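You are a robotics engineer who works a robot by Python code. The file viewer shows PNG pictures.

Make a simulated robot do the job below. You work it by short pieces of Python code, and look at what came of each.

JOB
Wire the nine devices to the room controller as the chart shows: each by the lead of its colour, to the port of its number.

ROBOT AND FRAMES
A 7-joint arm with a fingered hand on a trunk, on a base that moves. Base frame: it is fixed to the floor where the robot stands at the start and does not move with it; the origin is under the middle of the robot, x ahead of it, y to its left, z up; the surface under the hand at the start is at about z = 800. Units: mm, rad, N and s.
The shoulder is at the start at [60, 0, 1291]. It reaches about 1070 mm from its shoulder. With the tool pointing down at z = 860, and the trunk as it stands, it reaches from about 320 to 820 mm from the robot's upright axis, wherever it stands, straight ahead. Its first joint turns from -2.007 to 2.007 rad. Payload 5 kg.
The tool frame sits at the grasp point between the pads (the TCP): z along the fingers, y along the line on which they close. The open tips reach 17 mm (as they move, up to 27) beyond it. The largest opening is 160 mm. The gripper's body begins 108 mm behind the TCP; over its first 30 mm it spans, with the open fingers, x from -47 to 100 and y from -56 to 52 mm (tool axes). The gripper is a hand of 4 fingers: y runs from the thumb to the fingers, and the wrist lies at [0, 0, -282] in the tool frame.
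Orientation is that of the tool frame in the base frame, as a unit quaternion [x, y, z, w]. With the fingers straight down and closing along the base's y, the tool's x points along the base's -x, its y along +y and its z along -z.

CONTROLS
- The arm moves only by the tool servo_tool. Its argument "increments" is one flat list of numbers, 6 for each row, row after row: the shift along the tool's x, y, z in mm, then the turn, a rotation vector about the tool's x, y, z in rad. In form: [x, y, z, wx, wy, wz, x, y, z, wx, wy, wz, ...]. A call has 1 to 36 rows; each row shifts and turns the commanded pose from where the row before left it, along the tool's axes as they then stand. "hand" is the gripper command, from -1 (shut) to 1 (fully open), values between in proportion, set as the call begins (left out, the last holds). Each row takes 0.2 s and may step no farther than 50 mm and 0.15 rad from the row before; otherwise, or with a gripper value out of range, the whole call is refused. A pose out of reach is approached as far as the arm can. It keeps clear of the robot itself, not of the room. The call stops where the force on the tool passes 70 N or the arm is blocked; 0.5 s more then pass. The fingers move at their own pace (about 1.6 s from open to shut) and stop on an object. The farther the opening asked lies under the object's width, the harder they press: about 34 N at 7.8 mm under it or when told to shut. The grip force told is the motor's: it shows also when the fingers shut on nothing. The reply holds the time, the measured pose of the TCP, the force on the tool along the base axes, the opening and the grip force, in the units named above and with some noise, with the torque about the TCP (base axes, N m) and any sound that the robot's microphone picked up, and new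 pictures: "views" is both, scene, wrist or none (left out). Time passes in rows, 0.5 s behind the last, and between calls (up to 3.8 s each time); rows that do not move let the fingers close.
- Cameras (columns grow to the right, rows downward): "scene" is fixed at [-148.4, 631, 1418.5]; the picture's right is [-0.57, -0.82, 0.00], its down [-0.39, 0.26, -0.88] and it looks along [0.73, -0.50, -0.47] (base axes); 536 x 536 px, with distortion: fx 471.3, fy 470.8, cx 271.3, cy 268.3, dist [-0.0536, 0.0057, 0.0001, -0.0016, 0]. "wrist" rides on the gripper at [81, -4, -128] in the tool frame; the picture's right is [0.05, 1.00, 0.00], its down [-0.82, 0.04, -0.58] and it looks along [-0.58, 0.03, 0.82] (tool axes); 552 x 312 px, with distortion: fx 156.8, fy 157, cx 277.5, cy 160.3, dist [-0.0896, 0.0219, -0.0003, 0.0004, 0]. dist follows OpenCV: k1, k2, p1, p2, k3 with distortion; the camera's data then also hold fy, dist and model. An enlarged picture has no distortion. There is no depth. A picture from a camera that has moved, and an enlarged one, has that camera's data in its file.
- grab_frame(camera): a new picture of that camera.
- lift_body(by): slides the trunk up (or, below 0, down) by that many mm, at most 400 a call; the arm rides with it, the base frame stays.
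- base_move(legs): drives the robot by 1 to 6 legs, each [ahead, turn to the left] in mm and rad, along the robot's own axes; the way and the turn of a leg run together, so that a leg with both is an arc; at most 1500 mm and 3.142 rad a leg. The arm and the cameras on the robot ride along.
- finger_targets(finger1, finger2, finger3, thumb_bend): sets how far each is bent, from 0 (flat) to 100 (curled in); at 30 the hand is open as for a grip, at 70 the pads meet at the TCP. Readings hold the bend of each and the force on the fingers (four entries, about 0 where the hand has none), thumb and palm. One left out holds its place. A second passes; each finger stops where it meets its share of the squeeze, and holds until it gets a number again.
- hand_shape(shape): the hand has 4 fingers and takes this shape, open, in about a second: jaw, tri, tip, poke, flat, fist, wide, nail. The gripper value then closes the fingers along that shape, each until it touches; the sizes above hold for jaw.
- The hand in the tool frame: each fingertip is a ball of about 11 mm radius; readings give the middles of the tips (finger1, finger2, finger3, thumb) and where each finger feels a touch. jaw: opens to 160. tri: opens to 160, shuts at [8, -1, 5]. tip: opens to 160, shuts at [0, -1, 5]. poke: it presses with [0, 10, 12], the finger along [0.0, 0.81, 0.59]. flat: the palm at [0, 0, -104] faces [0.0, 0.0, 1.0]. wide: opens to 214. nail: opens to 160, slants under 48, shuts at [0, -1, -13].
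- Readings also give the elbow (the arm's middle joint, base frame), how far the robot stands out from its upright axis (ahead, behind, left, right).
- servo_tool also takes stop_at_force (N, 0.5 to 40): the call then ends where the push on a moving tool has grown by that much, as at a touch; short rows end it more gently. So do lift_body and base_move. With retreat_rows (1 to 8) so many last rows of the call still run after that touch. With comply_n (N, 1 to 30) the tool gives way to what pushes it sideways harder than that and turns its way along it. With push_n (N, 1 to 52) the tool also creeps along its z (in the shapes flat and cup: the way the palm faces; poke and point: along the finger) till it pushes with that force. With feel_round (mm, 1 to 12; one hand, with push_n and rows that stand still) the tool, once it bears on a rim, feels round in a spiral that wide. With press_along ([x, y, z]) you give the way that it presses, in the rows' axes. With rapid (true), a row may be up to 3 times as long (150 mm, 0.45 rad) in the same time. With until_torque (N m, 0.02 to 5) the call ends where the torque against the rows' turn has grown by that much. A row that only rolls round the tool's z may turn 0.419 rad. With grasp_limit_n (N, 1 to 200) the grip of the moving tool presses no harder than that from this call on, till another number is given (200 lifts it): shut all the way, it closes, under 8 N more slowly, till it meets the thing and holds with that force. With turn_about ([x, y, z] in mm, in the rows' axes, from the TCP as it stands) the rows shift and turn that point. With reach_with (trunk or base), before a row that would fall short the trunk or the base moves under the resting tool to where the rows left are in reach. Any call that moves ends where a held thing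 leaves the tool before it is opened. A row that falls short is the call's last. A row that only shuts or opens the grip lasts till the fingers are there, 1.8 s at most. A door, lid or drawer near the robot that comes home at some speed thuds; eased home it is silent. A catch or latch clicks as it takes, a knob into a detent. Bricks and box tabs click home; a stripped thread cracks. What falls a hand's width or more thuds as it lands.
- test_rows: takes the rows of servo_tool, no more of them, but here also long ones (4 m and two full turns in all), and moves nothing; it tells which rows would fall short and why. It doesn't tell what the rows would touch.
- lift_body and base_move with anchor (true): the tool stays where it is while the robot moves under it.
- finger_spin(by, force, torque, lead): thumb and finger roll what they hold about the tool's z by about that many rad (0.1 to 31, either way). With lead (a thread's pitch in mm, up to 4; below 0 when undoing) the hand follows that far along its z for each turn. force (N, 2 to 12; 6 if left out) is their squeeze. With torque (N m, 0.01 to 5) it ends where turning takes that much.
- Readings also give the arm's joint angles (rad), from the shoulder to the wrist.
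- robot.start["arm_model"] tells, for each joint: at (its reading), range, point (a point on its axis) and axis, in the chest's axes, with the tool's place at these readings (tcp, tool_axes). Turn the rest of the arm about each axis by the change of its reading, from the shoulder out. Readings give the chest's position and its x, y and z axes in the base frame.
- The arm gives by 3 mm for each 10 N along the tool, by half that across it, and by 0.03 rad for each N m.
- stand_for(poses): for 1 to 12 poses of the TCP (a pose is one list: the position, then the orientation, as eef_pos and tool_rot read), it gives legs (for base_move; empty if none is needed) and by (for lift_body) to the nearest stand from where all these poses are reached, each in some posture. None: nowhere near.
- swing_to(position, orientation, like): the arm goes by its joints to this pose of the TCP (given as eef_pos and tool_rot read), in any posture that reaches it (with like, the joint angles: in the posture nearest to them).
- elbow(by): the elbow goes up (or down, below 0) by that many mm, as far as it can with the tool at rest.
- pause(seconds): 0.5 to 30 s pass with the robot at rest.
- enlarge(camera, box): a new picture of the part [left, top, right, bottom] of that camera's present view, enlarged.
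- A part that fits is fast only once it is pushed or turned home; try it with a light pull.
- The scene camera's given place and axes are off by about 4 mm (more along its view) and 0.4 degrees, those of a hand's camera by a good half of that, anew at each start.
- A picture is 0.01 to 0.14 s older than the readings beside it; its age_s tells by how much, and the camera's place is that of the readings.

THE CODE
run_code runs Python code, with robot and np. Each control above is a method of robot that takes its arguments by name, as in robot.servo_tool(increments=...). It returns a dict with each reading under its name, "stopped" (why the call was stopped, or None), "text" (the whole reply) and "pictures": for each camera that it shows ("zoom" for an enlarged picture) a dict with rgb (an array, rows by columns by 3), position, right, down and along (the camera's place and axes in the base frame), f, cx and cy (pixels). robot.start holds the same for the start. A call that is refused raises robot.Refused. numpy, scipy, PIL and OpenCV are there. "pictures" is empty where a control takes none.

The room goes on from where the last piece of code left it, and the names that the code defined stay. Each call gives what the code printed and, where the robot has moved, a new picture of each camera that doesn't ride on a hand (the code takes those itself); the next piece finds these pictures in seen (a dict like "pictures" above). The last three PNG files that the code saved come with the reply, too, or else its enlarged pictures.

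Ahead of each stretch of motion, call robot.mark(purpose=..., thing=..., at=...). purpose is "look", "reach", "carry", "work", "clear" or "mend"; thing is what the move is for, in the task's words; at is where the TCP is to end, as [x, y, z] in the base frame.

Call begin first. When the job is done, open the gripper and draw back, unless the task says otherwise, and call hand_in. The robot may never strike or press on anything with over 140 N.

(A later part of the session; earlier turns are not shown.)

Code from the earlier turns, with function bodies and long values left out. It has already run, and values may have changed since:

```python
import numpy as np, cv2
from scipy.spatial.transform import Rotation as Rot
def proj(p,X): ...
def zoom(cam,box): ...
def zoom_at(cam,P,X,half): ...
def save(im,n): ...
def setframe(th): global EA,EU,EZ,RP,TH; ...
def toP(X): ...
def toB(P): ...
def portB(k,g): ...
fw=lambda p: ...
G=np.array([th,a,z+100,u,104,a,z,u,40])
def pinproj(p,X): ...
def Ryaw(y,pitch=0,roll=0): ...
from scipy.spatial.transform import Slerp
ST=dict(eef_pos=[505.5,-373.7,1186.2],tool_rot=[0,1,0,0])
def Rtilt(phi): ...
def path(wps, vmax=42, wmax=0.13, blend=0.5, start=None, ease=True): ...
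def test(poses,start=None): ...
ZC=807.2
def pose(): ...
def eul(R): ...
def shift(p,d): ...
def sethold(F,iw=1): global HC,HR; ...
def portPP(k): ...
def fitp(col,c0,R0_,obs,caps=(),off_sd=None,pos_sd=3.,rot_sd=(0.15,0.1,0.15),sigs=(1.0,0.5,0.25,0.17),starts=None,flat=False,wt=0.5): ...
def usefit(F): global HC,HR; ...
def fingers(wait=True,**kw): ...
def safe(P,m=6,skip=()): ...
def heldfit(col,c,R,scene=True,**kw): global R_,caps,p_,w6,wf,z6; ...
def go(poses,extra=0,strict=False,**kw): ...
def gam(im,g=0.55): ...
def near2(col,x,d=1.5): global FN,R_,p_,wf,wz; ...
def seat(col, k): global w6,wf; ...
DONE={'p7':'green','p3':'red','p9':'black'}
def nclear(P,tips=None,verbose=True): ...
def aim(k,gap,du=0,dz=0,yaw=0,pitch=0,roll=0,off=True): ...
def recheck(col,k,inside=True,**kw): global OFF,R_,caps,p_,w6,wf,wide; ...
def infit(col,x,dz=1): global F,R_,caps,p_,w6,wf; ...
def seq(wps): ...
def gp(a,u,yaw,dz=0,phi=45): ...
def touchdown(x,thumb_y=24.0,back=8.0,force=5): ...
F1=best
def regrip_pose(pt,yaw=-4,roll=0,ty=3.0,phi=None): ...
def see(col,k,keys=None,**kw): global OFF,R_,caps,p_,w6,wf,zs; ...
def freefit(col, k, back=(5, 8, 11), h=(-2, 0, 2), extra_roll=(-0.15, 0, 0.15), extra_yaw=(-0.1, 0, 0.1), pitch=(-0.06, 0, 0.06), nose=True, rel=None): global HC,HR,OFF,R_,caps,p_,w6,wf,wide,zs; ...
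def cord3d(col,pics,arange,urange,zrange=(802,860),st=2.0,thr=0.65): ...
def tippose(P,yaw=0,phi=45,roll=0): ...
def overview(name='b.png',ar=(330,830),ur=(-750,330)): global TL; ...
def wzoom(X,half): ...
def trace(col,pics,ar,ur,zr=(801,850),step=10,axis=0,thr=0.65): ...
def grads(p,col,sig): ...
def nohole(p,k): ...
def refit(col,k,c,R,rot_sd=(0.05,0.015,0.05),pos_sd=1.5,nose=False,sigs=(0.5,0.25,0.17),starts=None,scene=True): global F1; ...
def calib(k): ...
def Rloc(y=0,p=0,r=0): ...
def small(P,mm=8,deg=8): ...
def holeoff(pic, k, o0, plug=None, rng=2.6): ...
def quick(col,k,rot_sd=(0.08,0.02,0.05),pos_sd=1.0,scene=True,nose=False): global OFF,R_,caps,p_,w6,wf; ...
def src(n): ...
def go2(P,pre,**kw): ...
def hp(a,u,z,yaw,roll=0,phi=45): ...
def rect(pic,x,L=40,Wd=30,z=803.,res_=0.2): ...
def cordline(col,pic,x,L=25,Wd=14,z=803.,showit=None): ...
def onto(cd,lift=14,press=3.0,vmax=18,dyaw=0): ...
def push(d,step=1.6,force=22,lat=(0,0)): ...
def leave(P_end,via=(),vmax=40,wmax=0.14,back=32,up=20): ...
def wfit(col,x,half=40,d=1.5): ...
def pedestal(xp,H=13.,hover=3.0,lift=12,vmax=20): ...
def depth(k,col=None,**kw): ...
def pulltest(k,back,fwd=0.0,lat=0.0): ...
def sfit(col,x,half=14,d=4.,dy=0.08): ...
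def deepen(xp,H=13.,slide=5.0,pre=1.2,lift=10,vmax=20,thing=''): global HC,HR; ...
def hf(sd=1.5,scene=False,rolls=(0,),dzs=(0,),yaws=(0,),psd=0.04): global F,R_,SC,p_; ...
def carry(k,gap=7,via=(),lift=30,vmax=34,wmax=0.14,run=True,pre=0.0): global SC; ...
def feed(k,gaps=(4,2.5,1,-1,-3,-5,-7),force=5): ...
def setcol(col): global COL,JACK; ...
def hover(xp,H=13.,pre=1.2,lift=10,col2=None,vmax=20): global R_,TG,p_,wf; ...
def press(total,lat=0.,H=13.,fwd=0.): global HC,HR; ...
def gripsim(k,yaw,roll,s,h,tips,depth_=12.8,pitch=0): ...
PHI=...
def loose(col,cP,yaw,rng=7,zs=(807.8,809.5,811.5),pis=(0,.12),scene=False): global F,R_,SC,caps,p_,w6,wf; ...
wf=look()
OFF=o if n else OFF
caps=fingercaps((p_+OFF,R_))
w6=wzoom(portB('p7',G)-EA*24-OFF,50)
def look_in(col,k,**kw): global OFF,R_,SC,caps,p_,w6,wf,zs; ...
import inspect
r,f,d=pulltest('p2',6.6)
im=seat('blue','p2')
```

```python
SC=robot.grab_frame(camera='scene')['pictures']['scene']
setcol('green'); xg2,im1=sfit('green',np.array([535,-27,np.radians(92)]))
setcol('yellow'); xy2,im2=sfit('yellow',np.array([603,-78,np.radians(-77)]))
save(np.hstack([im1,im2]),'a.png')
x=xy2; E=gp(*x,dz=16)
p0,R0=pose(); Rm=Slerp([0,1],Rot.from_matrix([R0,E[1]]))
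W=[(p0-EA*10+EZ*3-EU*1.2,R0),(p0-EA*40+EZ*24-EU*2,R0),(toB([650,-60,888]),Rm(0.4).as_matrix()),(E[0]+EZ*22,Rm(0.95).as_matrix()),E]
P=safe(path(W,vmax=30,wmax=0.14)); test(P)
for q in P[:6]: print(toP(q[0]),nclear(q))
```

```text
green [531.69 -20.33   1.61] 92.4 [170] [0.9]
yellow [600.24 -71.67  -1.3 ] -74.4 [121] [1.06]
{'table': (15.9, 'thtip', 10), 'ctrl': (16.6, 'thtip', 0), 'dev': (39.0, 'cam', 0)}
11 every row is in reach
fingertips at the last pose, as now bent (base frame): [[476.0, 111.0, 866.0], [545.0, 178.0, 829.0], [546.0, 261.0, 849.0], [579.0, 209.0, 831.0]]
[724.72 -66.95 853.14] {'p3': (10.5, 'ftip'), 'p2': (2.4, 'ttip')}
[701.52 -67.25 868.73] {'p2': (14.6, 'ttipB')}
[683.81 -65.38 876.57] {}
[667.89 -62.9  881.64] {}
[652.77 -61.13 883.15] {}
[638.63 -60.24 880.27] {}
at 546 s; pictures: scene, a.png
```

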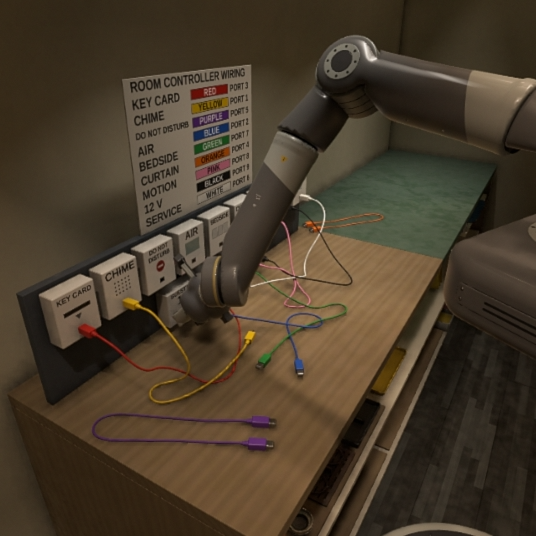

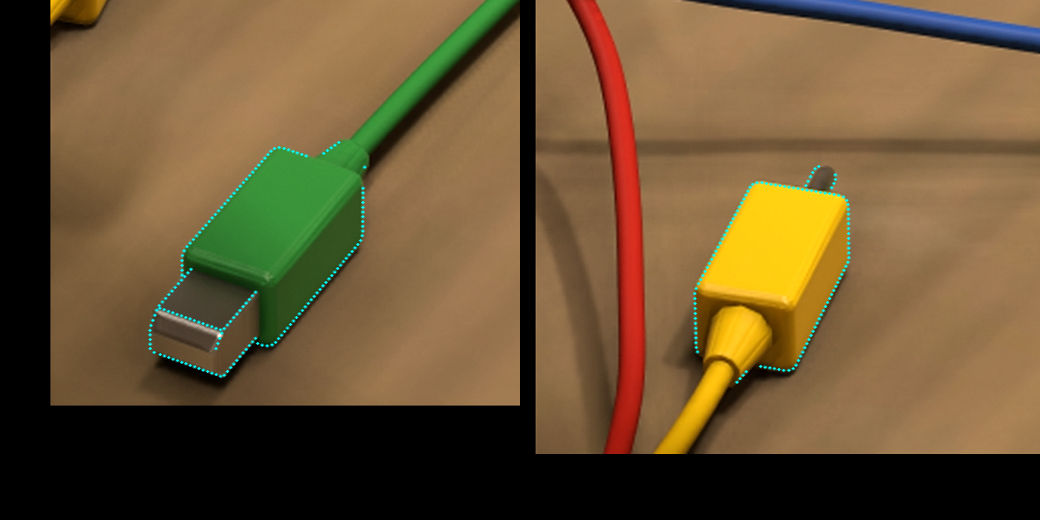

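```python
W=[(p0-EA*12+EZ*4-EU*0.8,R0),(p0-EA*44+EZ*28-EU*0.5,R0),(toB([650,-60,890]),Rm(0.4).as_matrix()),(E[0]+EZ*22,Rm(0.95).as_matrix()),E]
P=[(p0-EA*5+EZ*1.5-EU*0.6,R0)]; P+=path(W,vmax=28,wmax=0.14,start=P[0]); safe(P); test(P)
for q in P[:4]: print(toP(q[0]),nclear(q))
robot.mark(purpose='reach',thing='yellow plug',at=[float(v) for v in E[0]])
go(P); fingers(finger2=64,thumb_bend=65,wait=False); x=near2('yellow',x,d=2.5)
im=rect(fw(wzoom(toB([x[0],x[1],ZC]),90)),x,55,45)[0]; save(im,'b.png')
```

```text
{'board': (38.2, 'thtip', 0), 'table': (15.9, 'thtip', 11), 'ctrl': (8.2, 'thtip', 0), 'dev': (30.6, 'cam', 0)}
12 every row is in reach
fingertips at the last pose, as now bent (base frame): [[476.0, 111.0, 866.0], [545.0, 178.0, 829.0], [546.0, 261.0, 849.0], [579.0, 209.0, 831.0]]
[733.14 -66.26 849.23] {'p3': (5.1, 'ftip'), 'p2': (1.9, 'ftip')}
[720.91 -66.41 855.65] {'p3': (14.1, 'ftipB'), 'p2': (3.8, 'ttip')}
[699.26 -66.03 871.29] {}
[682.15 -64.49 879.6 ] {}
t 549.9 stop None P [594.91 -59.77 832.78] F [ 0.73 -0.56  0.8 ] w 133.6 g 0.1 bend [1.0, 61.0, 100.0, 67.0] ff [0.0, 0.1, 0.1, 0.0, 0.0, 0.0]
  tips [[30.0, 125.9, -16.0], [0.2, 28.5, 5.7], [-30.0, -25.4, -51.8], [-0.2, -18.3, 4.6]] q [-0.246, 1.34, 0.618, 1.695, 1.85, -1.585, 1.707] elb [ 432.75  -83.06 1347.1 ] ch [-0.8, -0.3, 1291.3]
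   {"joints allow a turn about the tool's z of": [1.396, -4.887], 'stops so far': '1, the hardest at 76 N'}
t 550.8 stop None P [594.9  -59.76 832.68] F [1.11 0.47 0.9 ] w 138.1 g 0.1 bend [1.0, 64.0, 100.0, 65.0] ff [0.0, 0.1, 0.0, 0.0, 0.0, 0.0]
  tips [[30.0, 125.9, -16.0], [0.0, 22.6, 6.4], [-30.0, -25.4, -51.8], [-0.4, -23.0, 4.4]] q [-0.246, 1.34, 0.618, 1.695, 1.85, -1.585, 1.707] elb [ 436.15  -81.46 1347.6 ] ch [-0.8, -0.3, 1291.3]
   {'mean force': [0.17, 0.02, 0.06], 'stops so far': '1, the hardest at 76 N'}
yellow [599.21 -71.78  -1.31] 807.8597427494711 [163] [1.02] tips in plug frame: finger [ -7.98 -23.56  20.24] thumb [-10.16  22.02  21.44]
at 551 s; pictures: scene, a.png, b.png
```

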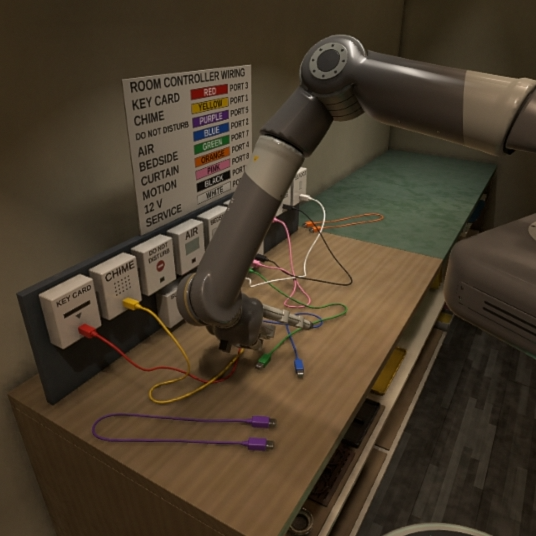

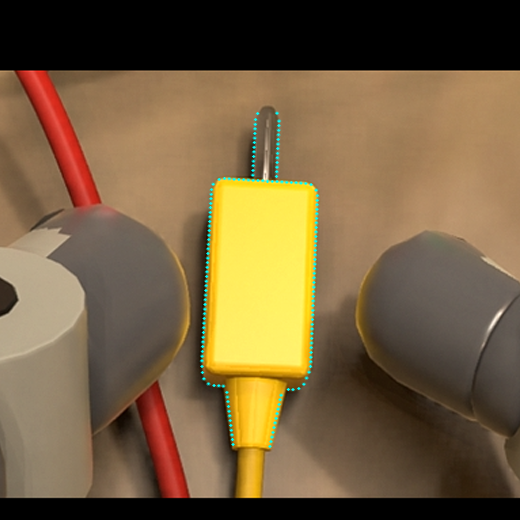

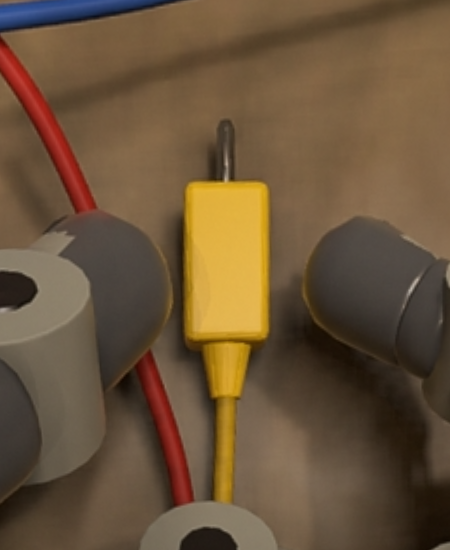

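```python
fingers(finger2=63.5,thumb_bend=63.5,wait=False)
r=touchdown(x,thumb_y=27.5,back=8.5,force=4)
p_,R_=pose(); print('tip heights',[(p_+R_@ST['fingertips'][i])[2] for i in (1,3)])
x=near2('yellow',x,d=1.5)
```

```text
t 551.7 stop None P [594.9  -59.76 832.68] F [ 0.57  0.28 -0.4 ] w 141.6 g 0.1 bend [1.0, 63.0, 100.0, 63.0] ff [0.1, 0.0, 0.1, 0.0, 0.0, 0.1]
  tips [[30.0, 125.9, -16.0], [-0.4, 25.0, 6.4], [-30.0, -25.4, -51.8], [-0.4, -26.5, 3.4]] q [-0.246, 1.34, 0.618, 1.695, 1.85, -1.585, 1.707] elb [ 436.15  -81.46 1347.6 ] ch [-0.8, -0.3, 1291.3]
   {'mean force': [-0.12, 0.09, 0.39], 'stops so far': '1, the hardest at 76 N'}
t 553.9 stop stopped in row 7: the force on the tool changed by as much as was asked; the commanded pose now lies on the row's line, as far along as the tool got P [597.03 -60.43 818.76] F [-1.66  0.23  3.3 ] w 141.7 g 0.9 bend [1.0, 63.0, 100.0, 63.0] ff [0.1, 0.0, 0.0, 0.0, 2.7, 0.1]
  tips [[30.0, 125.9, -16.0], [-0.4, 25.0, 6.4], [-30.0, -25.4, -51.8], [-0.4, -26.5, 3.4]] q [-0.257, 1.377, 0.614, 1.658, 1.843, -1.595, 1.717] elb [ 435.84  -76.01 1332.  ] ch [0.4, 0.5, 1288.0]
   {'touch': [None, None, None, [-8.4, -30.4, 19.0]], "joints allow a turn about the tool's z of": [1.396, -4.712], 'stops so far': '1, the hardest at 76 N', 'stopped in row 7': "the force on the tool changed by as much as was asked; the commanded pose now lies on the row's line, as far along as the tool got"}
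tip heights [np.float64(813.8057103108428), np.float64(816.2604636458254)]
yellow [598.84 -72.5   -1.31] 807.8423000093798 [162] [1.04] tips in plug frame: finger [ -7.82 -23.57   5.96] thumb [-10.03  27.91   8.42]
at 554 s; pictures: scene, a.png
```

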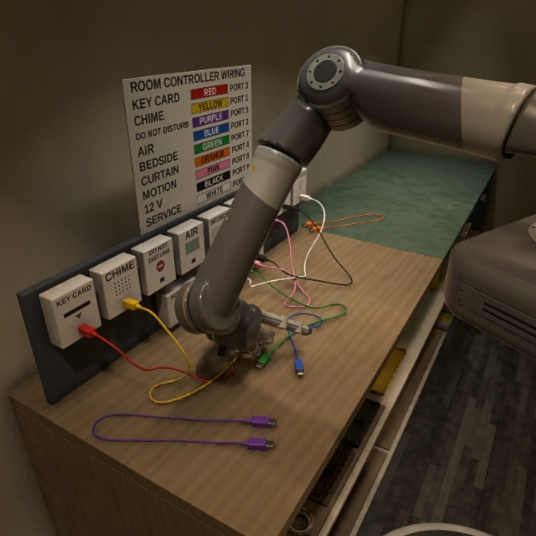

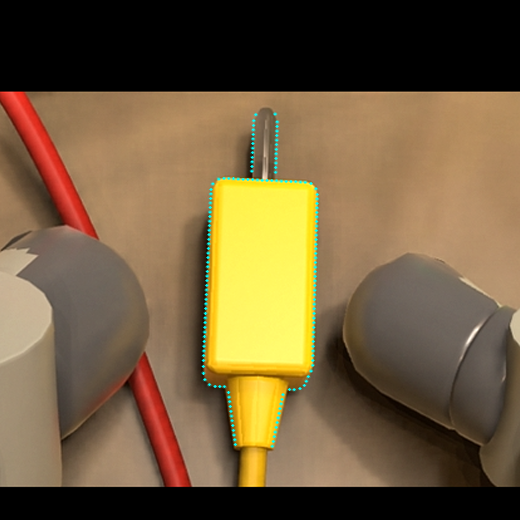

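```python
fingers(finger2=69.5,thumb_bend=69.5,wait=False); F=infit('yellow',x)
```

```text
t 554.8 stop None P [597.21 -59.3  820.32] F [-0.55  0.48  4.7 ] w 132.3 g 9.4 bend [1.0, 66.0, 100.0, 70.0] ff [0.1, 8.0, 0.0, 0.0, 10.5, 0.0]
  tips [[30.0, 125.9, -16.0], [-0.8, 17.5, 9.0], [-30.0, -25.4, -51.8], [-0.1, -17.5, 4.9]] q [-0.255, 1.374, 0.614, 1.662, 1.841, -1.595, 1.719] elb [ 439.13  -78.66 1333.6 ] ch [0.2, 0.5, 1288.1]
   {'mean force': [0.34, 0.54, 3.41], 'touch': [None, [-0.2, 10.5, 8.9], None, [-3.2, -9.2, 10.5]], 'stops so far': '1, the hardest at 76 N'}
plug [599.79 -72.69 808.75] ypr [-74.45   0.55  -0.37] [115] [0.99]
tips in plug frame: finger [ -7.86 -16.4    4.36] thumb [-10.17  18.56   8.2 ]
at 555 s; pictures: scene, a.png
```

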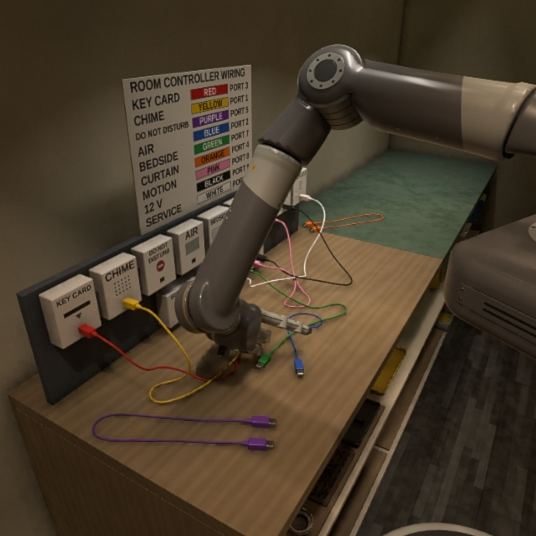

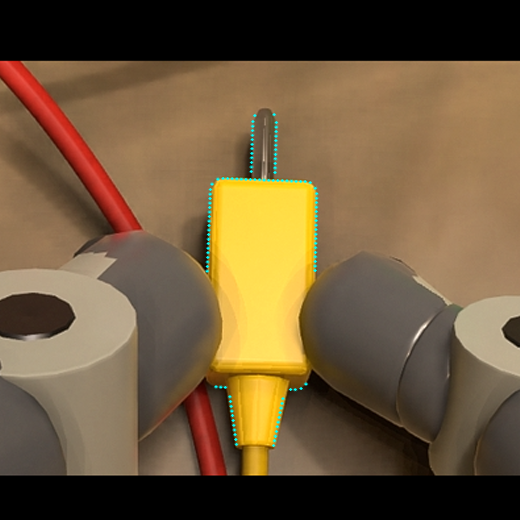

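```python
xp=xg2+np.array([-0.8,-0.3,0]); hover(xp,col2='green',vmax=18)
```

```text
{'table': (8.0, 'f2tip', 0)}
t 557.0 stop None P [530.92 -16.19 834.42] F [ 0.27 -0.13 -0.2 ] w 132.7 g 7.7 bend [1.0, 66.0, 100.0, 70.0] ff [0.0, 7.5, 0.0, 0.1, 7.3, 0.0]
  tips [[30.0, 125.9, -16.0], [0.1, 16.0, 9.3], [-30.0, -25.4, -51.8], [0.3, -17.1, 7.1]] q [-0.356, 1.335, 0.614, 1.686, 2.138, -1.667, 1.92] elb [ 439.43  -40.23 1347.5 ] ch [0.6, 0.8, 1288.2]
   {'touch': [None, [0.1, 9.4, 9.4], None, [-1.8, -6.7, 7.9]], "joints allow a turn about the tool's z of": [1.745, -5.411], 'stops so far': '1, the hardest at 76 N'}
err [ 0.12 -0.9   2.14] h 6.283291287657312
at 557 s; pictures: scene, a.png
```

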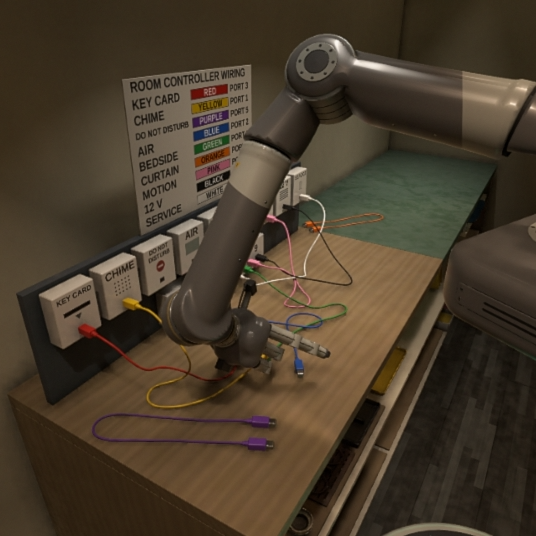

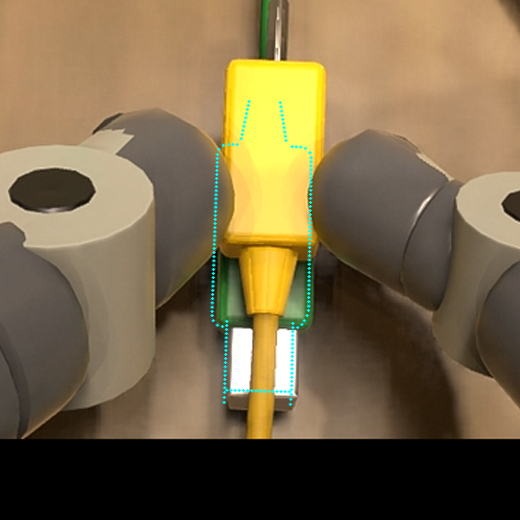

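```python
press(2.14+5.3,lat=0.9); hf()
```

```text
t 557.9 stop None P [530.83 -14.35 827.92] F [0.52 0.86 2.7 ] w 132.4 g 6.0 bend [1.0, 68.0, 100.0, 70.0] ff [0.1, 5.7, 0.0, 0.0, 5.7, 0.0]
  tips [[30.0, 125.9, -16.0], [0.4, 13.4, 9.0], [-30.0, -25.4, -51.8], [0.3, -17.1, 7.1]] q [-0.365, 1.349, 0.609, 1.669, 2.136, -1.663, 1.916] elb [ 437.55  -34.59 1345.  ] ch [0.6, 0.7, 1288.1]
   {'touch': [None, [-0.1, 8.9, 6.6], None, [-0.5, -6.6, 7.3]], "joints allow a turn about the tool's z of": [1.745, -5.411], 'stops so far': '1, the hardest at 76 N'}
pads [ -6.92 -12.21   0.91] [-8.21 18.3   2.03]
plug [532.27 -27.78 820.49] ypr [-87.55   0.55  -0.39] off [0. 0. 0.] [107] [0.9]
tips in plug frame: finger [ -6.88 -14.31   1.15] thumb [-8.01 16.2   2.47]
rel to hand [ 0.57  0.64 -0.11]
at 560 s; pictures: scene, a.png
```

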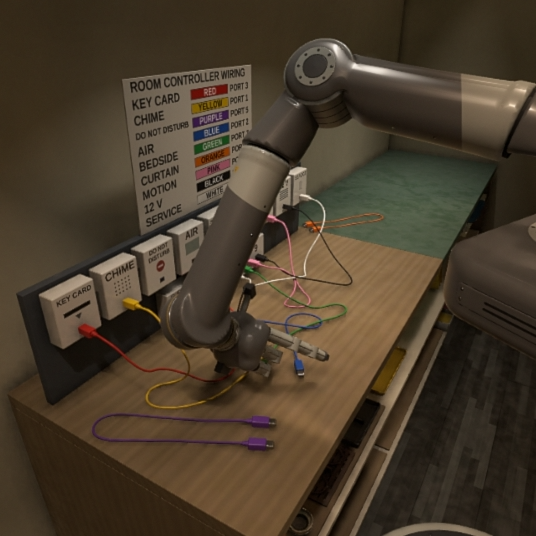

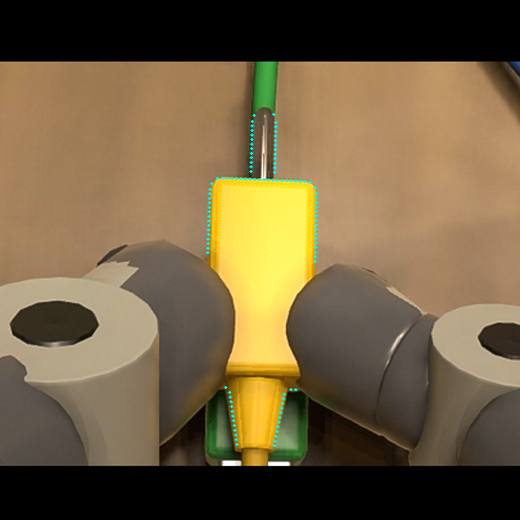

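```python
p0,R0=pose(); robot.mark(purpose='carry',thing='yellow plug to port 1',at=[float(v) for v in p0+EZ*13])
go([(p0+EZ*5,R0),(p0+EZ*13,R0)]); fingers(finger2=76,thumb_bend=73,wait=False); hf(rolls=(0,.15,.3),yaws=(0,.15,.3))
```

```text
t 560.8 stop None P [530.74 -14.83 839.42] F [ 0.75  0.42 -0.3 ] w 131.2 g 6.0 bend [1.0, 68.0, 100.0, 70.0] ff [0.0, 6.1, 0.1, 0.0, 6.0, 0.0]
  tips [[30.0, 125.9, -16.0], [-0.4, 12.8, 7.4], [-30.0, -25.4, -51.8], [0.4, -15.5, 6.2]] q [-0.36, 1.321, 0.614, 1.693, 2.149, -1.662, 1.915] elb [ 437.37  -36.39 1353.  ] ch [0.5, 0.6, 1288.2]
   {'touch': [None, [-0.7, 6.8, 6.7], None, [-0.2, -9.4, 7.2]], "joints allow a turn about the tool's z of": [1.745, -5.411], 'stops so far': '1, the hardest at 76 N'}
t 562.1 stop None P [530.84 -14.72 839.34] F [-0.37  0.62 -0.5 ] w 114.0 g 17.2 bend [1.0, 61.0, 100.0, 76.0] ff [0.0, 16.9, 0.0, 0.0, 16.8, 0.0]
  tips [[30.0, 125.9, -16.0], [-0.1, 25.3, 9.5], [-30.0, -25.4, -51.8], [-0.5, 1.6, -3.9]] q [-0.361, 1.321, 0.613, 1.691, 2.149, -1.663, 1.916] elb [ 437.37  -36.39 1353.  ] ch [0.6, 0.6, 1288.2]
   {'mean force': [-0.17, -0.25, 0.0], 'touch': [None, [-0.2, 19.3, 8.1], None, [1.3, 4.1, 3.9]], 'stops so far': '1, the hardest at 76 N'}
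plug [520.44 -29.79 831.15] ypr [-75.11   2.19  -2.01] off [0. 0. 0.] [96] [0.69]
tips in plug frame: finger [-11.12 -12.3    0.72] thumb [-15.67  12.72  10.46]
rel to hand [12.96  2.23 -1.62]
at 563 s; pictures: scene, a.png
```

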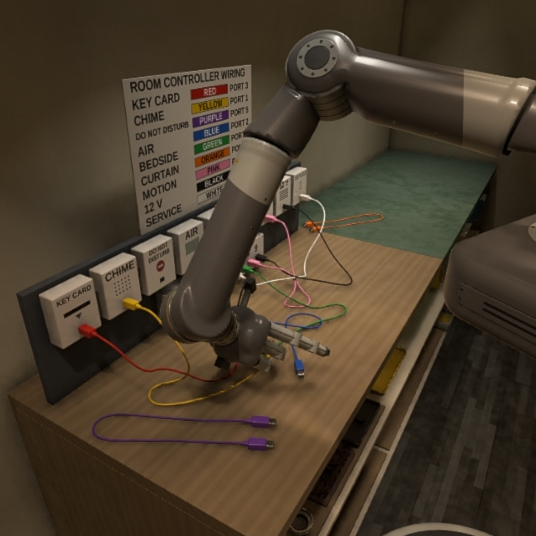

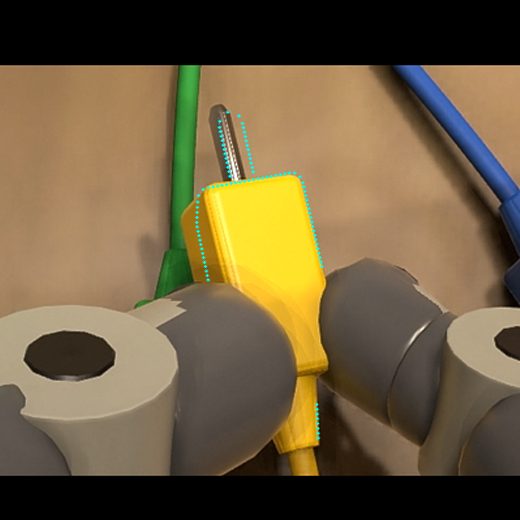

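```python
f,t=np.array(ST['fingertips'][1]),np.array(ST['fingertips'][3])
HR=Rtilt(PHI).T@Rloc(*np.radians([17,0,17])); HC=(f+t)/2-HR@np.array([-11,0.5,3.])
hf(sd=2.5,dzs=(-2,0,2),rolls=(-.1,0,.1))
```

```text
plug [521.95 -27.3  836.61] ypr [-71.37  -3.59  24.91] off [0. 0. 0.] [109] [0.69]
tips in plug frame: finger [-10.19 -13.83   2.84] thumb [-12.17  13.22   0.38]
rel to hand [16.66 -3.57 25.3 ]
at 563 s; pictures: a.png
```

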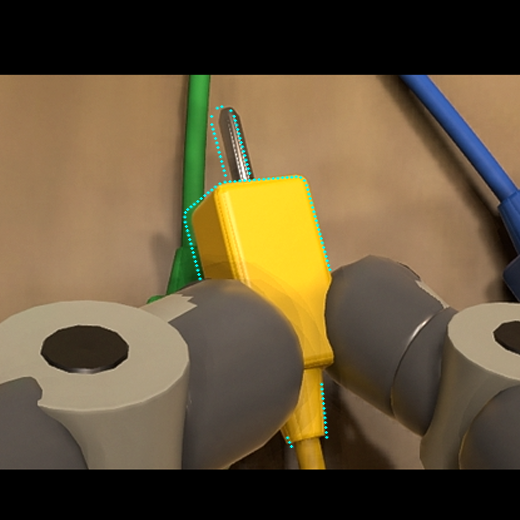

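```python
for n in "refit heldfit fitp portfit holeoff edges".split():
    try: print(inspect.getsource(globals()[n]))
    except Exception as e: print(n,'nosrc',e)
p_,R_=pose(); c=p_+R_@HC
save(np.hstack([cv2.resize(zoom_at('scene',SC,c,20)['rgb'],(600,600)),cv2.resize(zoom('wrist',[proj(wf,c)[0]-40,proj(wf,c)[1]-40,proj(wf,c)[0]+40,proj(wf,c)[1]+40])['rgb'],(600,600))]),'a.png')
```

```text
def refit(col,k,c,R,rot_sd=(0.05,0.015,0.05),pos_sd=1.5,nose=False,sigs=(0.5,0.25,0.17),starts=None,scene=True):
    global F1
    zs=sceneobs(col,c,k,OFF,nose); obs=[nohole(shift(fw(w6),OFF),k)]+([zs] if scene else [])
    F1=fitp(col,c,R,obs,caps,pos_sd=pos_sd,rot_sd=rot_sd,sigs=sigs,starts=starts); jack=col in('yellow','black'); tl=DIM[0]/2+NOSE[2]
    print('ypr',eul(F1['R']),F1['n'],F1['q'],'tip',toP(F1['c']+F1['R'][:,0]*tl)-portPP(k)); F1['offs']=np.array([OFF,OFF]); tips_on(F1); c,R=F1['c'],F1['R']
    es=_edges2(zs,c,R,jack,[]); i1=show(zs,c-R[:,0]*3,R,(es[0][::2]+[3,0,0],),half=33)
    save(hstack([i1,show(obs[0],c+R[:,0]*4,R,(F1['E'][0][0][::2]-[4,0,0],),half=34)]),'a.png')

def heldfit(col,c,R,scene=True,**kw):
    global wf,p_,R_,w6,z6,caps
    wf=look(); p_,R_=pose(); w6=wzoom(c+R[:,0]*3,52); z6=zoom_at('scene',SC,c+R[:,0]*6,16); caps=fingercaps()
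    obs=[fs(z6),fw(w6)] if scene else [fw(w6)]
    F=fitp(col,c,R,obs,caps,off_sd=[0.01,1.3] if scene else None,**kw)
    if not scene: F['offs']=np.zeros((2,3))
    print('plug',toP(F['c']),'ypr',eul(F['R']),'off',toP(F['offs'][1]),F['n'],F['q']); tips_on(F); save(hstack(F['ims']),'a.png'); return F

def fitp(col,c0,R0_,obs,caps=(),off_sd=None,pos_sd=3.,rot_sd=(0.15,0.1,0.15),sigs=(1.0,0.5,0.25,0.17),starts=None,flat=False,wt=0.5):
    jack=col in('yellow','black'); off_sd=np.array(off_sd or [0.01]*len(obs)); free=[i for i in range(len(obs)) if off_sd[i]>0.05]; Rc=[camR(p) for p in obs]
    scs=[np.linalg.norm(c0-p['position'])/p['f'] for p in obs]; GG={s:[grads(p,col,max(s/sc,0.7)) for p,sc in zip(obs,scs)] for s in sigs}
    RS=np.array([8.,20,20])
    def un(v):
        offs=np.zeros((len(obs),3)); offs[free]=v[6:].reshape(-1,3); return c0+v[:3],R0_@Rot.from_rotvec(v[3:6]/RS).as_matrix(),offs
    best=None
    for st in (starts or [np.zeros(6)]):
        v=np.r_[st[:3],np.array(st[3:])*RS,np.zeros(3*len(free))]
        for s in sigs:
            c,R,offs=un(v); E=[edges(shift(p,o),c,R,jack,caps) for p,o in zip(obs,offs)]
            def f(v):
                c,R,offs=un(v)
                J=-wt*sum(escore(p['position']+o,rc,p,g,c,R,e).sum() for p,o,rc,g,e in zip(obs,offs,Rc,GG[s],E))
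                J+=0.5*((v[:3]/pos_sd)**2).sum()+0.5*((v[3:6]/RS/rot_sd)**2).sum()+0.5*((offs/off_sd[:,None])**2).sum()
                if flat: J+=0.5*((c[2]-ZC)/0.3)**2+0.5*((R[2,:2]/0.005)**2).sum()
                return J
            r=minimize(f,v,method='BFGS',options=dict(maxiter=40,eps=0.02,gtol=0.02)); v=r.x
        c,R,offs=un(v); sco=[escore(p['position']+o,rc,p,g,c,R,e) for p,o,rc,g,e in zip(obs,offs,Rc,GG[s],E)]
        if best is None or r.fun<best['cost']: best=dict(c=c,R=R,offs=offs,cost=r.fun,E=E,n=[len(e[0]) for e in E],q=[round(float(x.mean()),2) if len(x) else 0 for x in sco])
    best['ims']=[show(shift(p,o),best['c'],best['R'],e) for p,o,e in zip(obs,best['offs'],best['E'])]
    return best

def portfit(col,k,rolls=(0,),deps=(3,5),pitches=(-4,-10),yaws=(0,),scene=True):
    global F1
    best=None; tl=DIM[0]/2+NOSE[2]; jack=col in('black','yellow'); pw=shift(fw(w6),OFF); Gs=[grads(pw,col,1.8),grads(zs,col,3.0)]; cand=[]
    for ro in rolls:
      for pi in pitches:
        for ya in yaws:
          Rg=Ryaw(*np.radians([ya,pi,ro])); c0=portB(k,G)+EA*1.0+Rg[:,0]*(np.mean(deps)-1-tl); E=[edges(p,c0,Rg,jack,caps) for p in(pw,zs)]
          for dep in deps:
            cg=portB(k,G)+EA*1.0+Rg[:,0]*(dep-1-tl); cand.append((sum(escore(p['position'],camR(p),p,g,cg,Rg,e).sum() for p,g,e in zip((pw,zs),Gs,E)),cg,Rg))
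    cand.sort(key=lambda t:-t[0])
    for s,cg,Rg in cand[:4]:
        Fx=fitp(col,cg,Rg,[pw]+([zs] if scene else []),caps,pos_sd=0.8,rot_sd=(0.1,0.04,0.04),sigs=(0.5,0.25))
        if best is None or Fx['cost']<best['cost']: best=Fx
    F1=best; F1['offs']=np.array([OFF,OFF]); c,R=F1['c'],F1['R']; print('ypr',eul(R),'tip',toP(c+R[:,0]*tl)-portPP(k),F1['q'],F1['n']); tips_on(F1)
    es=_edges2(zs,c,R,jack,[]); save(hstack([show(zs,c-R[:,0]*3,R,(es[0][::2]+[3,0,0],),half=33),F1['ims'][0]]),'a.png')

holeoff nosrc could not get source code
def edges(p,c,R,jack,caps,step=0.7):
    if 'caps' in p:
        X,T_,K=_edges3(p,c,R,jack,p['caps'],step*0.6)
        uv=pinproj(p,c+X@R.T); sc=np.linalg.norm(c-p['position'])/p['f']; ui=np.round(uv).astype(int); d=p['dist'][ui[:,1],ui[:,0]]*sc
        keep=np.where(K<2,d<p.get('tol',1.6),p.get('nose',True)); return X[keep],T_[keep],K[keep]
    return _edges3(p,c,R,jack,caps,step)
at 563 s; pictures: a.png
```

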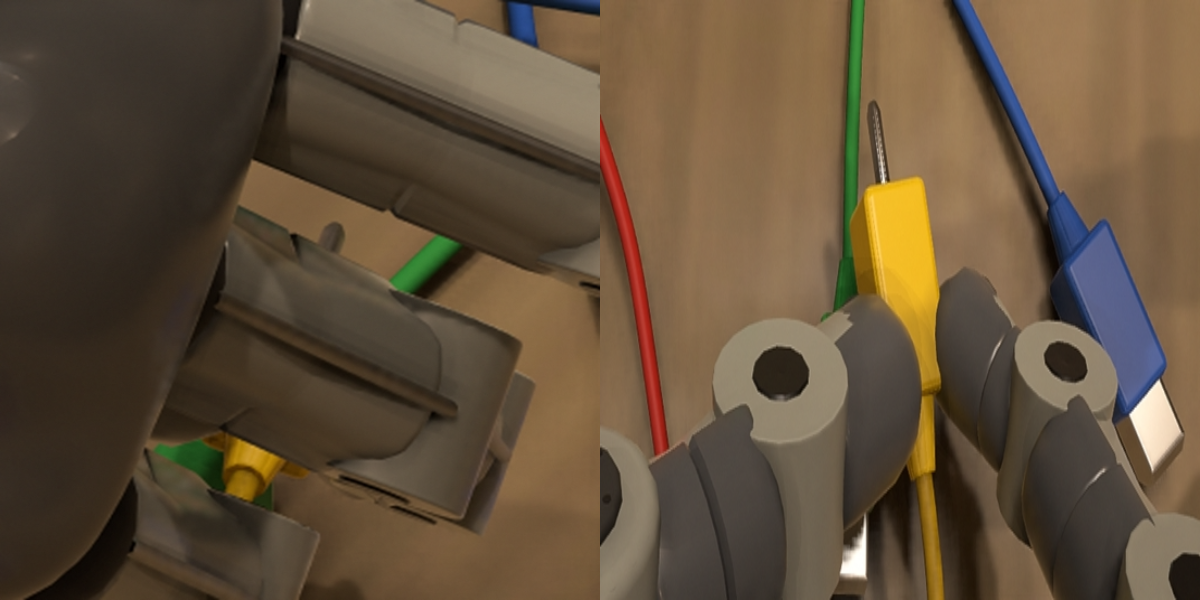

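```python
HR=Rtilt(PHI).T@Rloc(*np.radians([15,-2,20])); HC=(f+t)/2-HR@np.array([-11,0.,2.])
hf(sd=2.0,dzs=(-1.5,0,1.5),rolls=(-.08,0,.08),yaws=(-.04,.04),psd=0.06)
for ro in (-10,0,10,20): print(ro,nclear(aim('p1',-14,roll=ro)))
P=carry('p1',gap=7,via=[(600,-35,880,0.5)],run=False)
```

```text
plug [522.03 -27.04 837.17] ypr [-70.78  -6.62  26.92] off [0. 0. 0.] [113] [0.74]
tips in plug frame: finger [-10.34 -13.79   3.32] thumb [-11.56  13.21  -0.04]
rel to hand [17.24 -6.6  27.31]
-10 {'p2': (7.9, 'ftip')}
0 {'p2': (7.1, 'ftip')}
10 {'p2': (5.7, 'flink')}
20 {'p2': (4.0, 'flink')}
{'table': (20.3, 'thdip', 12), 'ctrl': (31.8, 'thdip', 12), 'dev': (36.8, 'cam', 12)}
13 every row is in reach
fingertips at the last pose, as now bent (base frame): [[681.0, 188.0, 932.0], [674.0, 257.0, 850.0], [603.0, 305.0, 843.0], [661.0, 282.0, 847.0]]
{'p2': (7.1, 'ftip')}
at 563 s; pictures: scene, a.png
```

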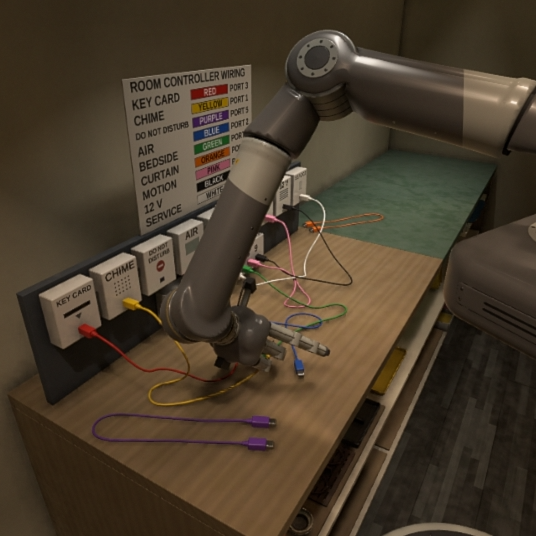

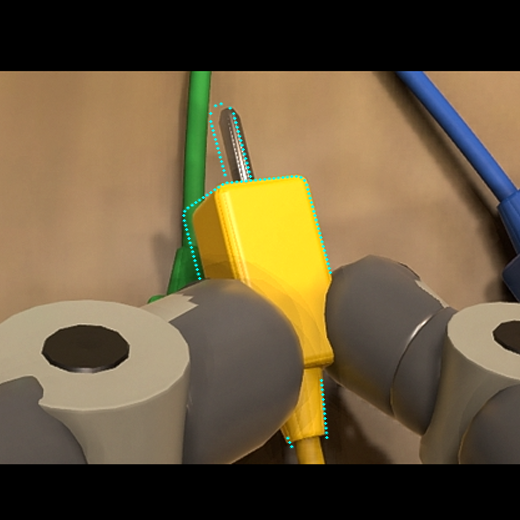

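```python
HR=Rtilt(PHI).T@Rloc(*np.radians([16,-1,20])); HC=(f+t)/2-HR@np.array([-11,0.,2.])
p_,R_=pose(); F=heldfit('yellow',p_+R_@HC,R_@HR,scene=False,pos_sd=2,rot_sd=(0.02,0.015,0.05),sigs=(1.2,.6,.3,.17)); sethold(F); print(eul(Ryaw(0)@Rtilt(PHI)@HR))
carry('p1',gap=9,via=[(600,-35,880,0.5)]); recheck('yellow','p1',inside=False,scene=False)
```

```text
plug [521.06 -29.5  831.49] ypr [-72.63  -0.73  18.95] off [0. 0. 0.] [100] [0.78]
tips in plug frame: finger [-11.48 -11.32   5.35] thumb [-14.47  15.74   5.63]
[15.42 -0.7  19.34]
{'table': (31.5, 'thdip', 12), 'ctrl': (39.2, 'f2tip', 12)}
13 every row is in reach
fingertips at the last pose, as now bent (base frame): [[682.0, 178.0, 922.0], [671.0, 258.0, 851.0], [596.0, 302.0, 851.0], [655.0, 282.0, 853.0]]
{'p2': (9.5, 'flink')}
t 566.1 stop None P [714.62 -25.62 851.18] F [ 0.54 -0.26 -0.2 ] w 112.1 g 18.0 bend [1.0, 60.0, 100.0, 78.0] ff [0.0, 17.8, 0.0, 0.0, 17.8, 0.0]
  tips [[30.0, 125.9, -16.0], [0.6, 26.3, 10.9], [-30.0, -25.4, -51.8], [0.1, 2.7, -4.3]] q [-0.183, 1.335, 0.59, 1.761, 1.129, -1.386, 0.939] elb [ 427.69 -106.   1348.  ] ch [0.5, 0.6, 1287.8]
   {'touch': [None, [-0.2, 22.8, 8.1], None, [0.2, 7.4, 1.7]], "joints allow a turn about the tool's z of": [2.443, -6.283], 'stops so far': '1, the hardest at 76 N'}
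holes [('p1', np.float64(1.06)), ('p4', np.float64(1.03)), ('p5', np.float64(1.03))] off [ 0.73  1.32 -0.48] res [-0.   -0.11 -0.01  0.04  0.01  0.04]
predicted [-6.53 -2.12  2.09] [ 0.07 -0.18 -0.36]
ypr [ 4.39 -0.71  1.89] [101] [0.87] tip [-6.97  0.53  2.5 ]
tips in plug frame: finger [-10.89 -12.23   5.77] thumb [-13.07  15.76   6.04]
at 567 s; pictures: scene, a.png
```

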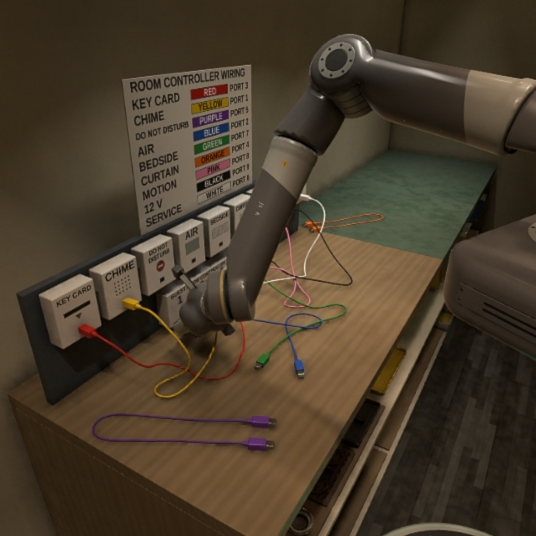

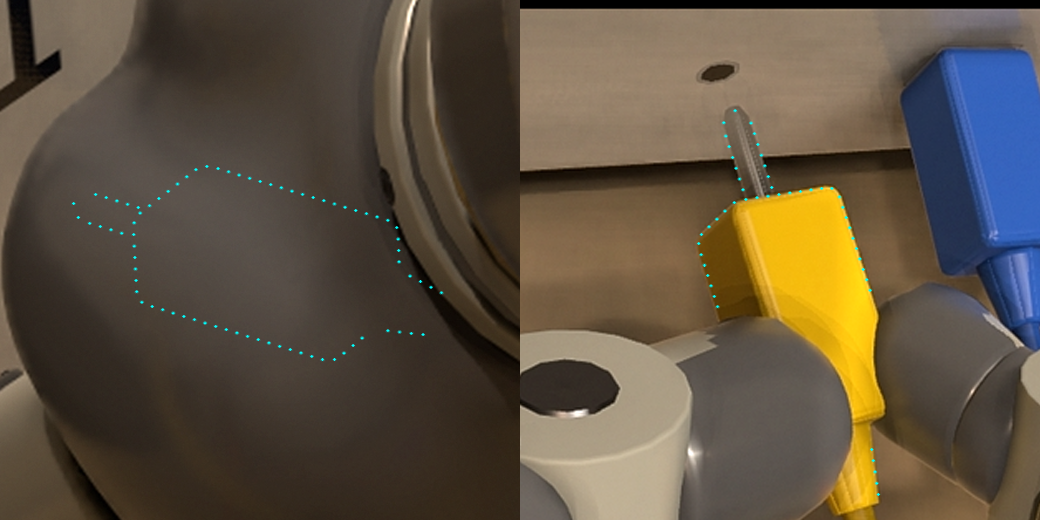

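```python
c0,R0_=F1['c'].copy(),F1['R'].copy(); ray=c0-(w6['position']+OFF); ray/=np.linalg.norm(ray); print('ray',toP(ray))
obs=[nohole(shift(fw(w6),OFF),'p1')]
for s in (-6,-4,-2,0,2):
    Fx=fitp('yellow',c0+ray*s,R0_,obs,caps,pos_sd=0.4,rot_sd=(0.08,0.05,0.06),sigs=(0.5,0.25,0.17))
    print(s,round(Fx['cost'],1),Fx['n'],Fx['q'],eul(Fx['R']),toP(Fx['c']+Fx['R'][:,0]*29)-portPP('p1'),(Fx['c']-c0)@ray)
save(gam(zoom_at('scene',SC,portB('p1',G)-EA*15,25)['rgb']),'a.png')
```

```text
ray [ 0.25 -0.48 -0.84]
-6 -46.6 [106] [0.91] [ 4.04 -0.95 -0.09] [-8.86  3.13  7.16] -5.629973101053108
-4 -47.6 [105] [0.92] [ 4.58 -1.58  1.55] [-8.24  2.49  6.01] -3.7975192715138064
-2 -48.4 [107] [0.91] [ 5.11 -2.38  2.95] [-7.68  1.86  4.93] -1.9665037009676885
0 -45.1 [103] [0.88] [ 5.71 -2.93  3.75] [-7.06  1.21  3.64] -0.027760883619845717
2 -41.7 [100] [0.84] [ 5.34 -2.12  3.93] [-6.42  0.03  1.62] 1.9568798773731704
at 567 s; pictures: a.png
```

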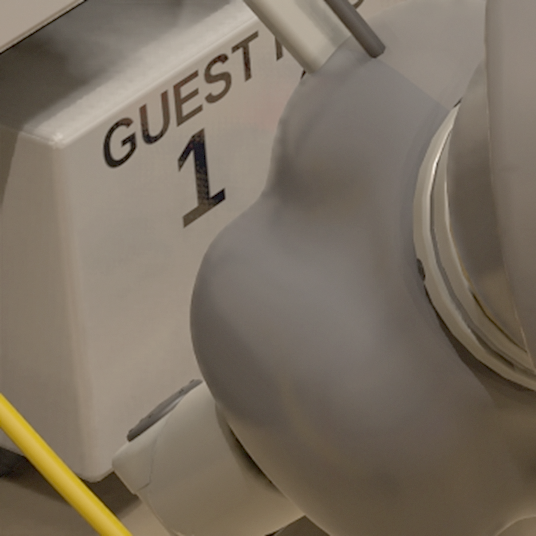

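```python
F1=fitp('yellow',c0-ray*3,R0_,obs,caps,pos_sd=0.4,rot_sd=(0.08,0.03,0.06),sigs=(0.5,0.25,0.17)); usefit(F1); ro=eul(F1['R'])[2]
print(eul(F1['R']),nclear(aim('p1',-14,roll=ro)))
robot.mark(purpose='work',thing='yellow plug into port 1',at=[float(v) for v in aim('p1',-14,roll=ro)[0]])
go(small([aim('p1',6,roll=ro,dz=1.5),aim('p1',3,roll=ro),aim('p1',2,roll=ro)])); e=quick('yellow','p1',scene=False,pos_sd=0.6); print(e)
```

```text
[ 4.73 -1.71  1.51] {'p2': (5.6, 'flink')}
t 567.8 stop None P [721.76 -23.26 844.36] F [-0.36 -0.05 -0.1 ] w 111.5 g 18.6 bend [1.0, 60.0, 100.0, 78.0] ff [0.1, 18.2, 0.1, 0.0, 18.2, 0.1]
  tips [[30.0, 125.9, -16.0], [-0.4, 27.7, 10.8], [-30.0, -25.4, -51.8], [0.1, 2.7, -4.3]] q [-0.216, 1.354, 0.602, 1.682, 1.246, -1.389, 0.897] elb [ 431.98  -90.33 1340.3 ] ch [0.7, 0.8, 1287.8]
   {'touch': [None, [0.1, 22.2, 7.4], None, [0.3, 7.7, 0.5]], "joints allow a turn about the tool's z of": [2.443, -4.014], 'stops so far': '1, the hardest at 76 N'}
hole edges 27.3 off [ 1.91 -0.18  0.96]
ypr [ 0.5  -0.76  2.98] [109] [0.92] tip [-1.6  -0.04 -0.84]
tips in plug frame: finger [-11.52 -14.63   3.87] thumb [-11.97  14.57   3.87]
[-1.6  -0.04 -0.84]
at 568 s; pictures: scene, a.png, h.png
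```

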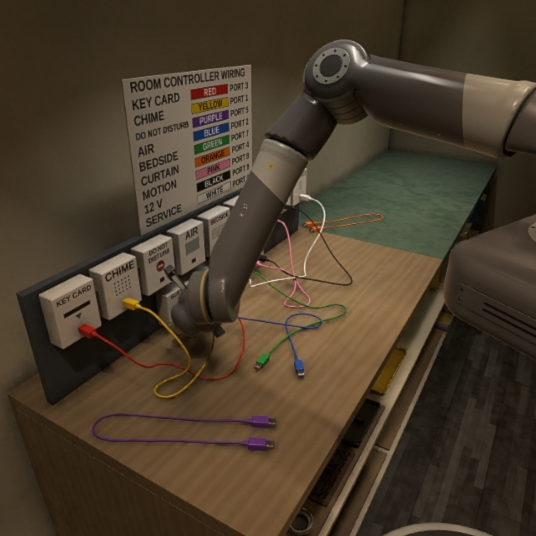

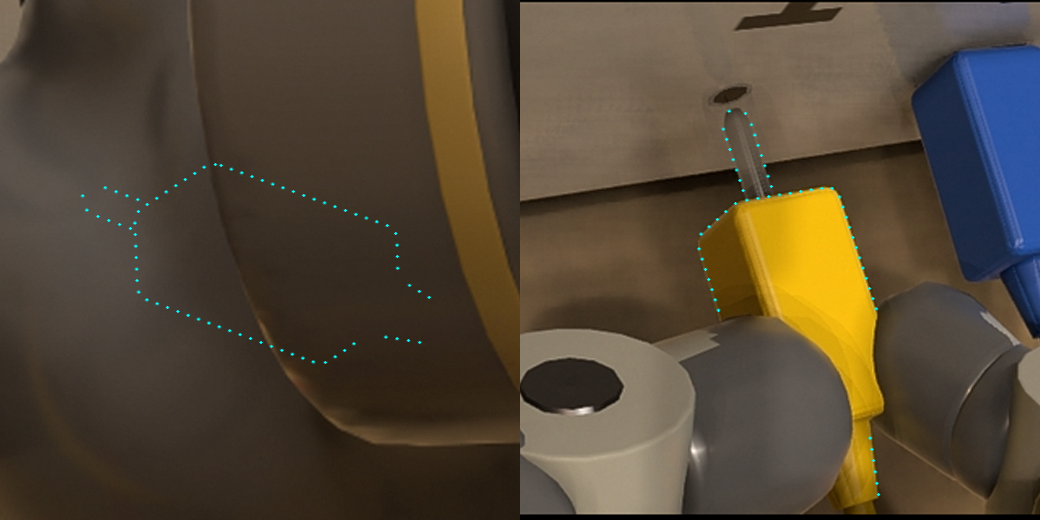

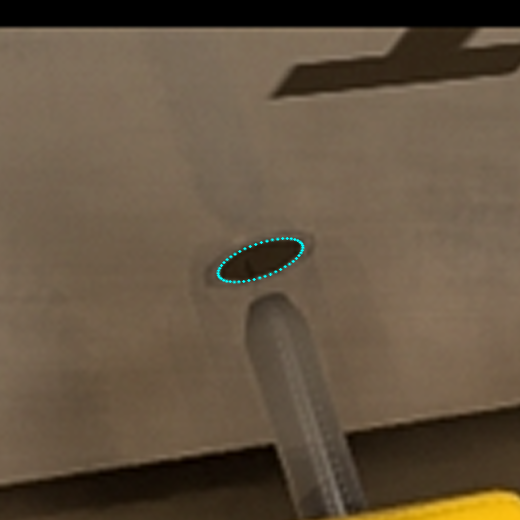

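```python
def avgzoom(X,half,n=6):
    zs_=[fw(wzoom(X,half)) for _ in range(n)]; z=dict(zs_[0]); z['rgb']=np.mean([q['rgb'].astype(np.float32) for q in zs_],0); return z
def mirror(X,k):
    X=np.atleast_2d(X); return X-2*np.outer((X-portB(k,G))@EA,EA)
def reflview(k,F,half=10,lo=2,hi=98,name='h.png',n=6):
    c=portB(k,G); z=shift(avgzoom(c-OFF,46,n),OFF); sc=np.linalg.norm(c-z['position'])/z['f']; uv=pinproj(z,c[None])[0]; h=half/sc; S=800/(2*h)
    M=np.array([[S,0,400-uv[0]*S],[0,S,400-uv[1]*S]]); g=cv2.GaussianBlur(z['rgb'].mean(2),(0,0),1.0); im=cv2.warpAffine(g,M,(800,800),flags=cv2.INTER_CUBIC,borderMode=cv2.BORDER_REPLICATE)
    ref=im[150:400,150:650]; m=np.median(ref); im=np.clip((im-m)*7+150,0,255).astype(np.uint8); im=cv2.cvtColor(im,cv2.COLOR_GRAY2RGB)
    T=lambda X: (pinproj(z,np.atleast_2d(X))*S+M[:,2])
    return im,T,z
im,T,z=reflview('p1',F1)
tip=F1['c']+F1['R'][:,0]*(29-1.85); 
for X,colr in ((tip,(255,0,0)),(mirror(tip,'p1')[0],(0,0,255))):
    q=T(X)[0]; r_=np.linalg.norm(T(X+z['right']*1.85)[0]-q); cv2.circle(im,tuple(int(v) for v in q),int(r_),colr,1); print(q,r_)
c=portB('p1',G); print('hole',T(c),'u',T(c+EU)-T(c),'z',T(c+EZ)-T(c),'a',T(c+EA)-T(c))
save(im,'h.png')
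```

```text
[431.26 549.86] 77.16357660374388
[345.83 284.35] 76.86962850181817
hole [[400. 400.]] u [[-36.69   4.63]] z [[ 16.13 -20.1 ]] a [[-12.44 -38.63]]
at 568 s; pictures: h.png
```

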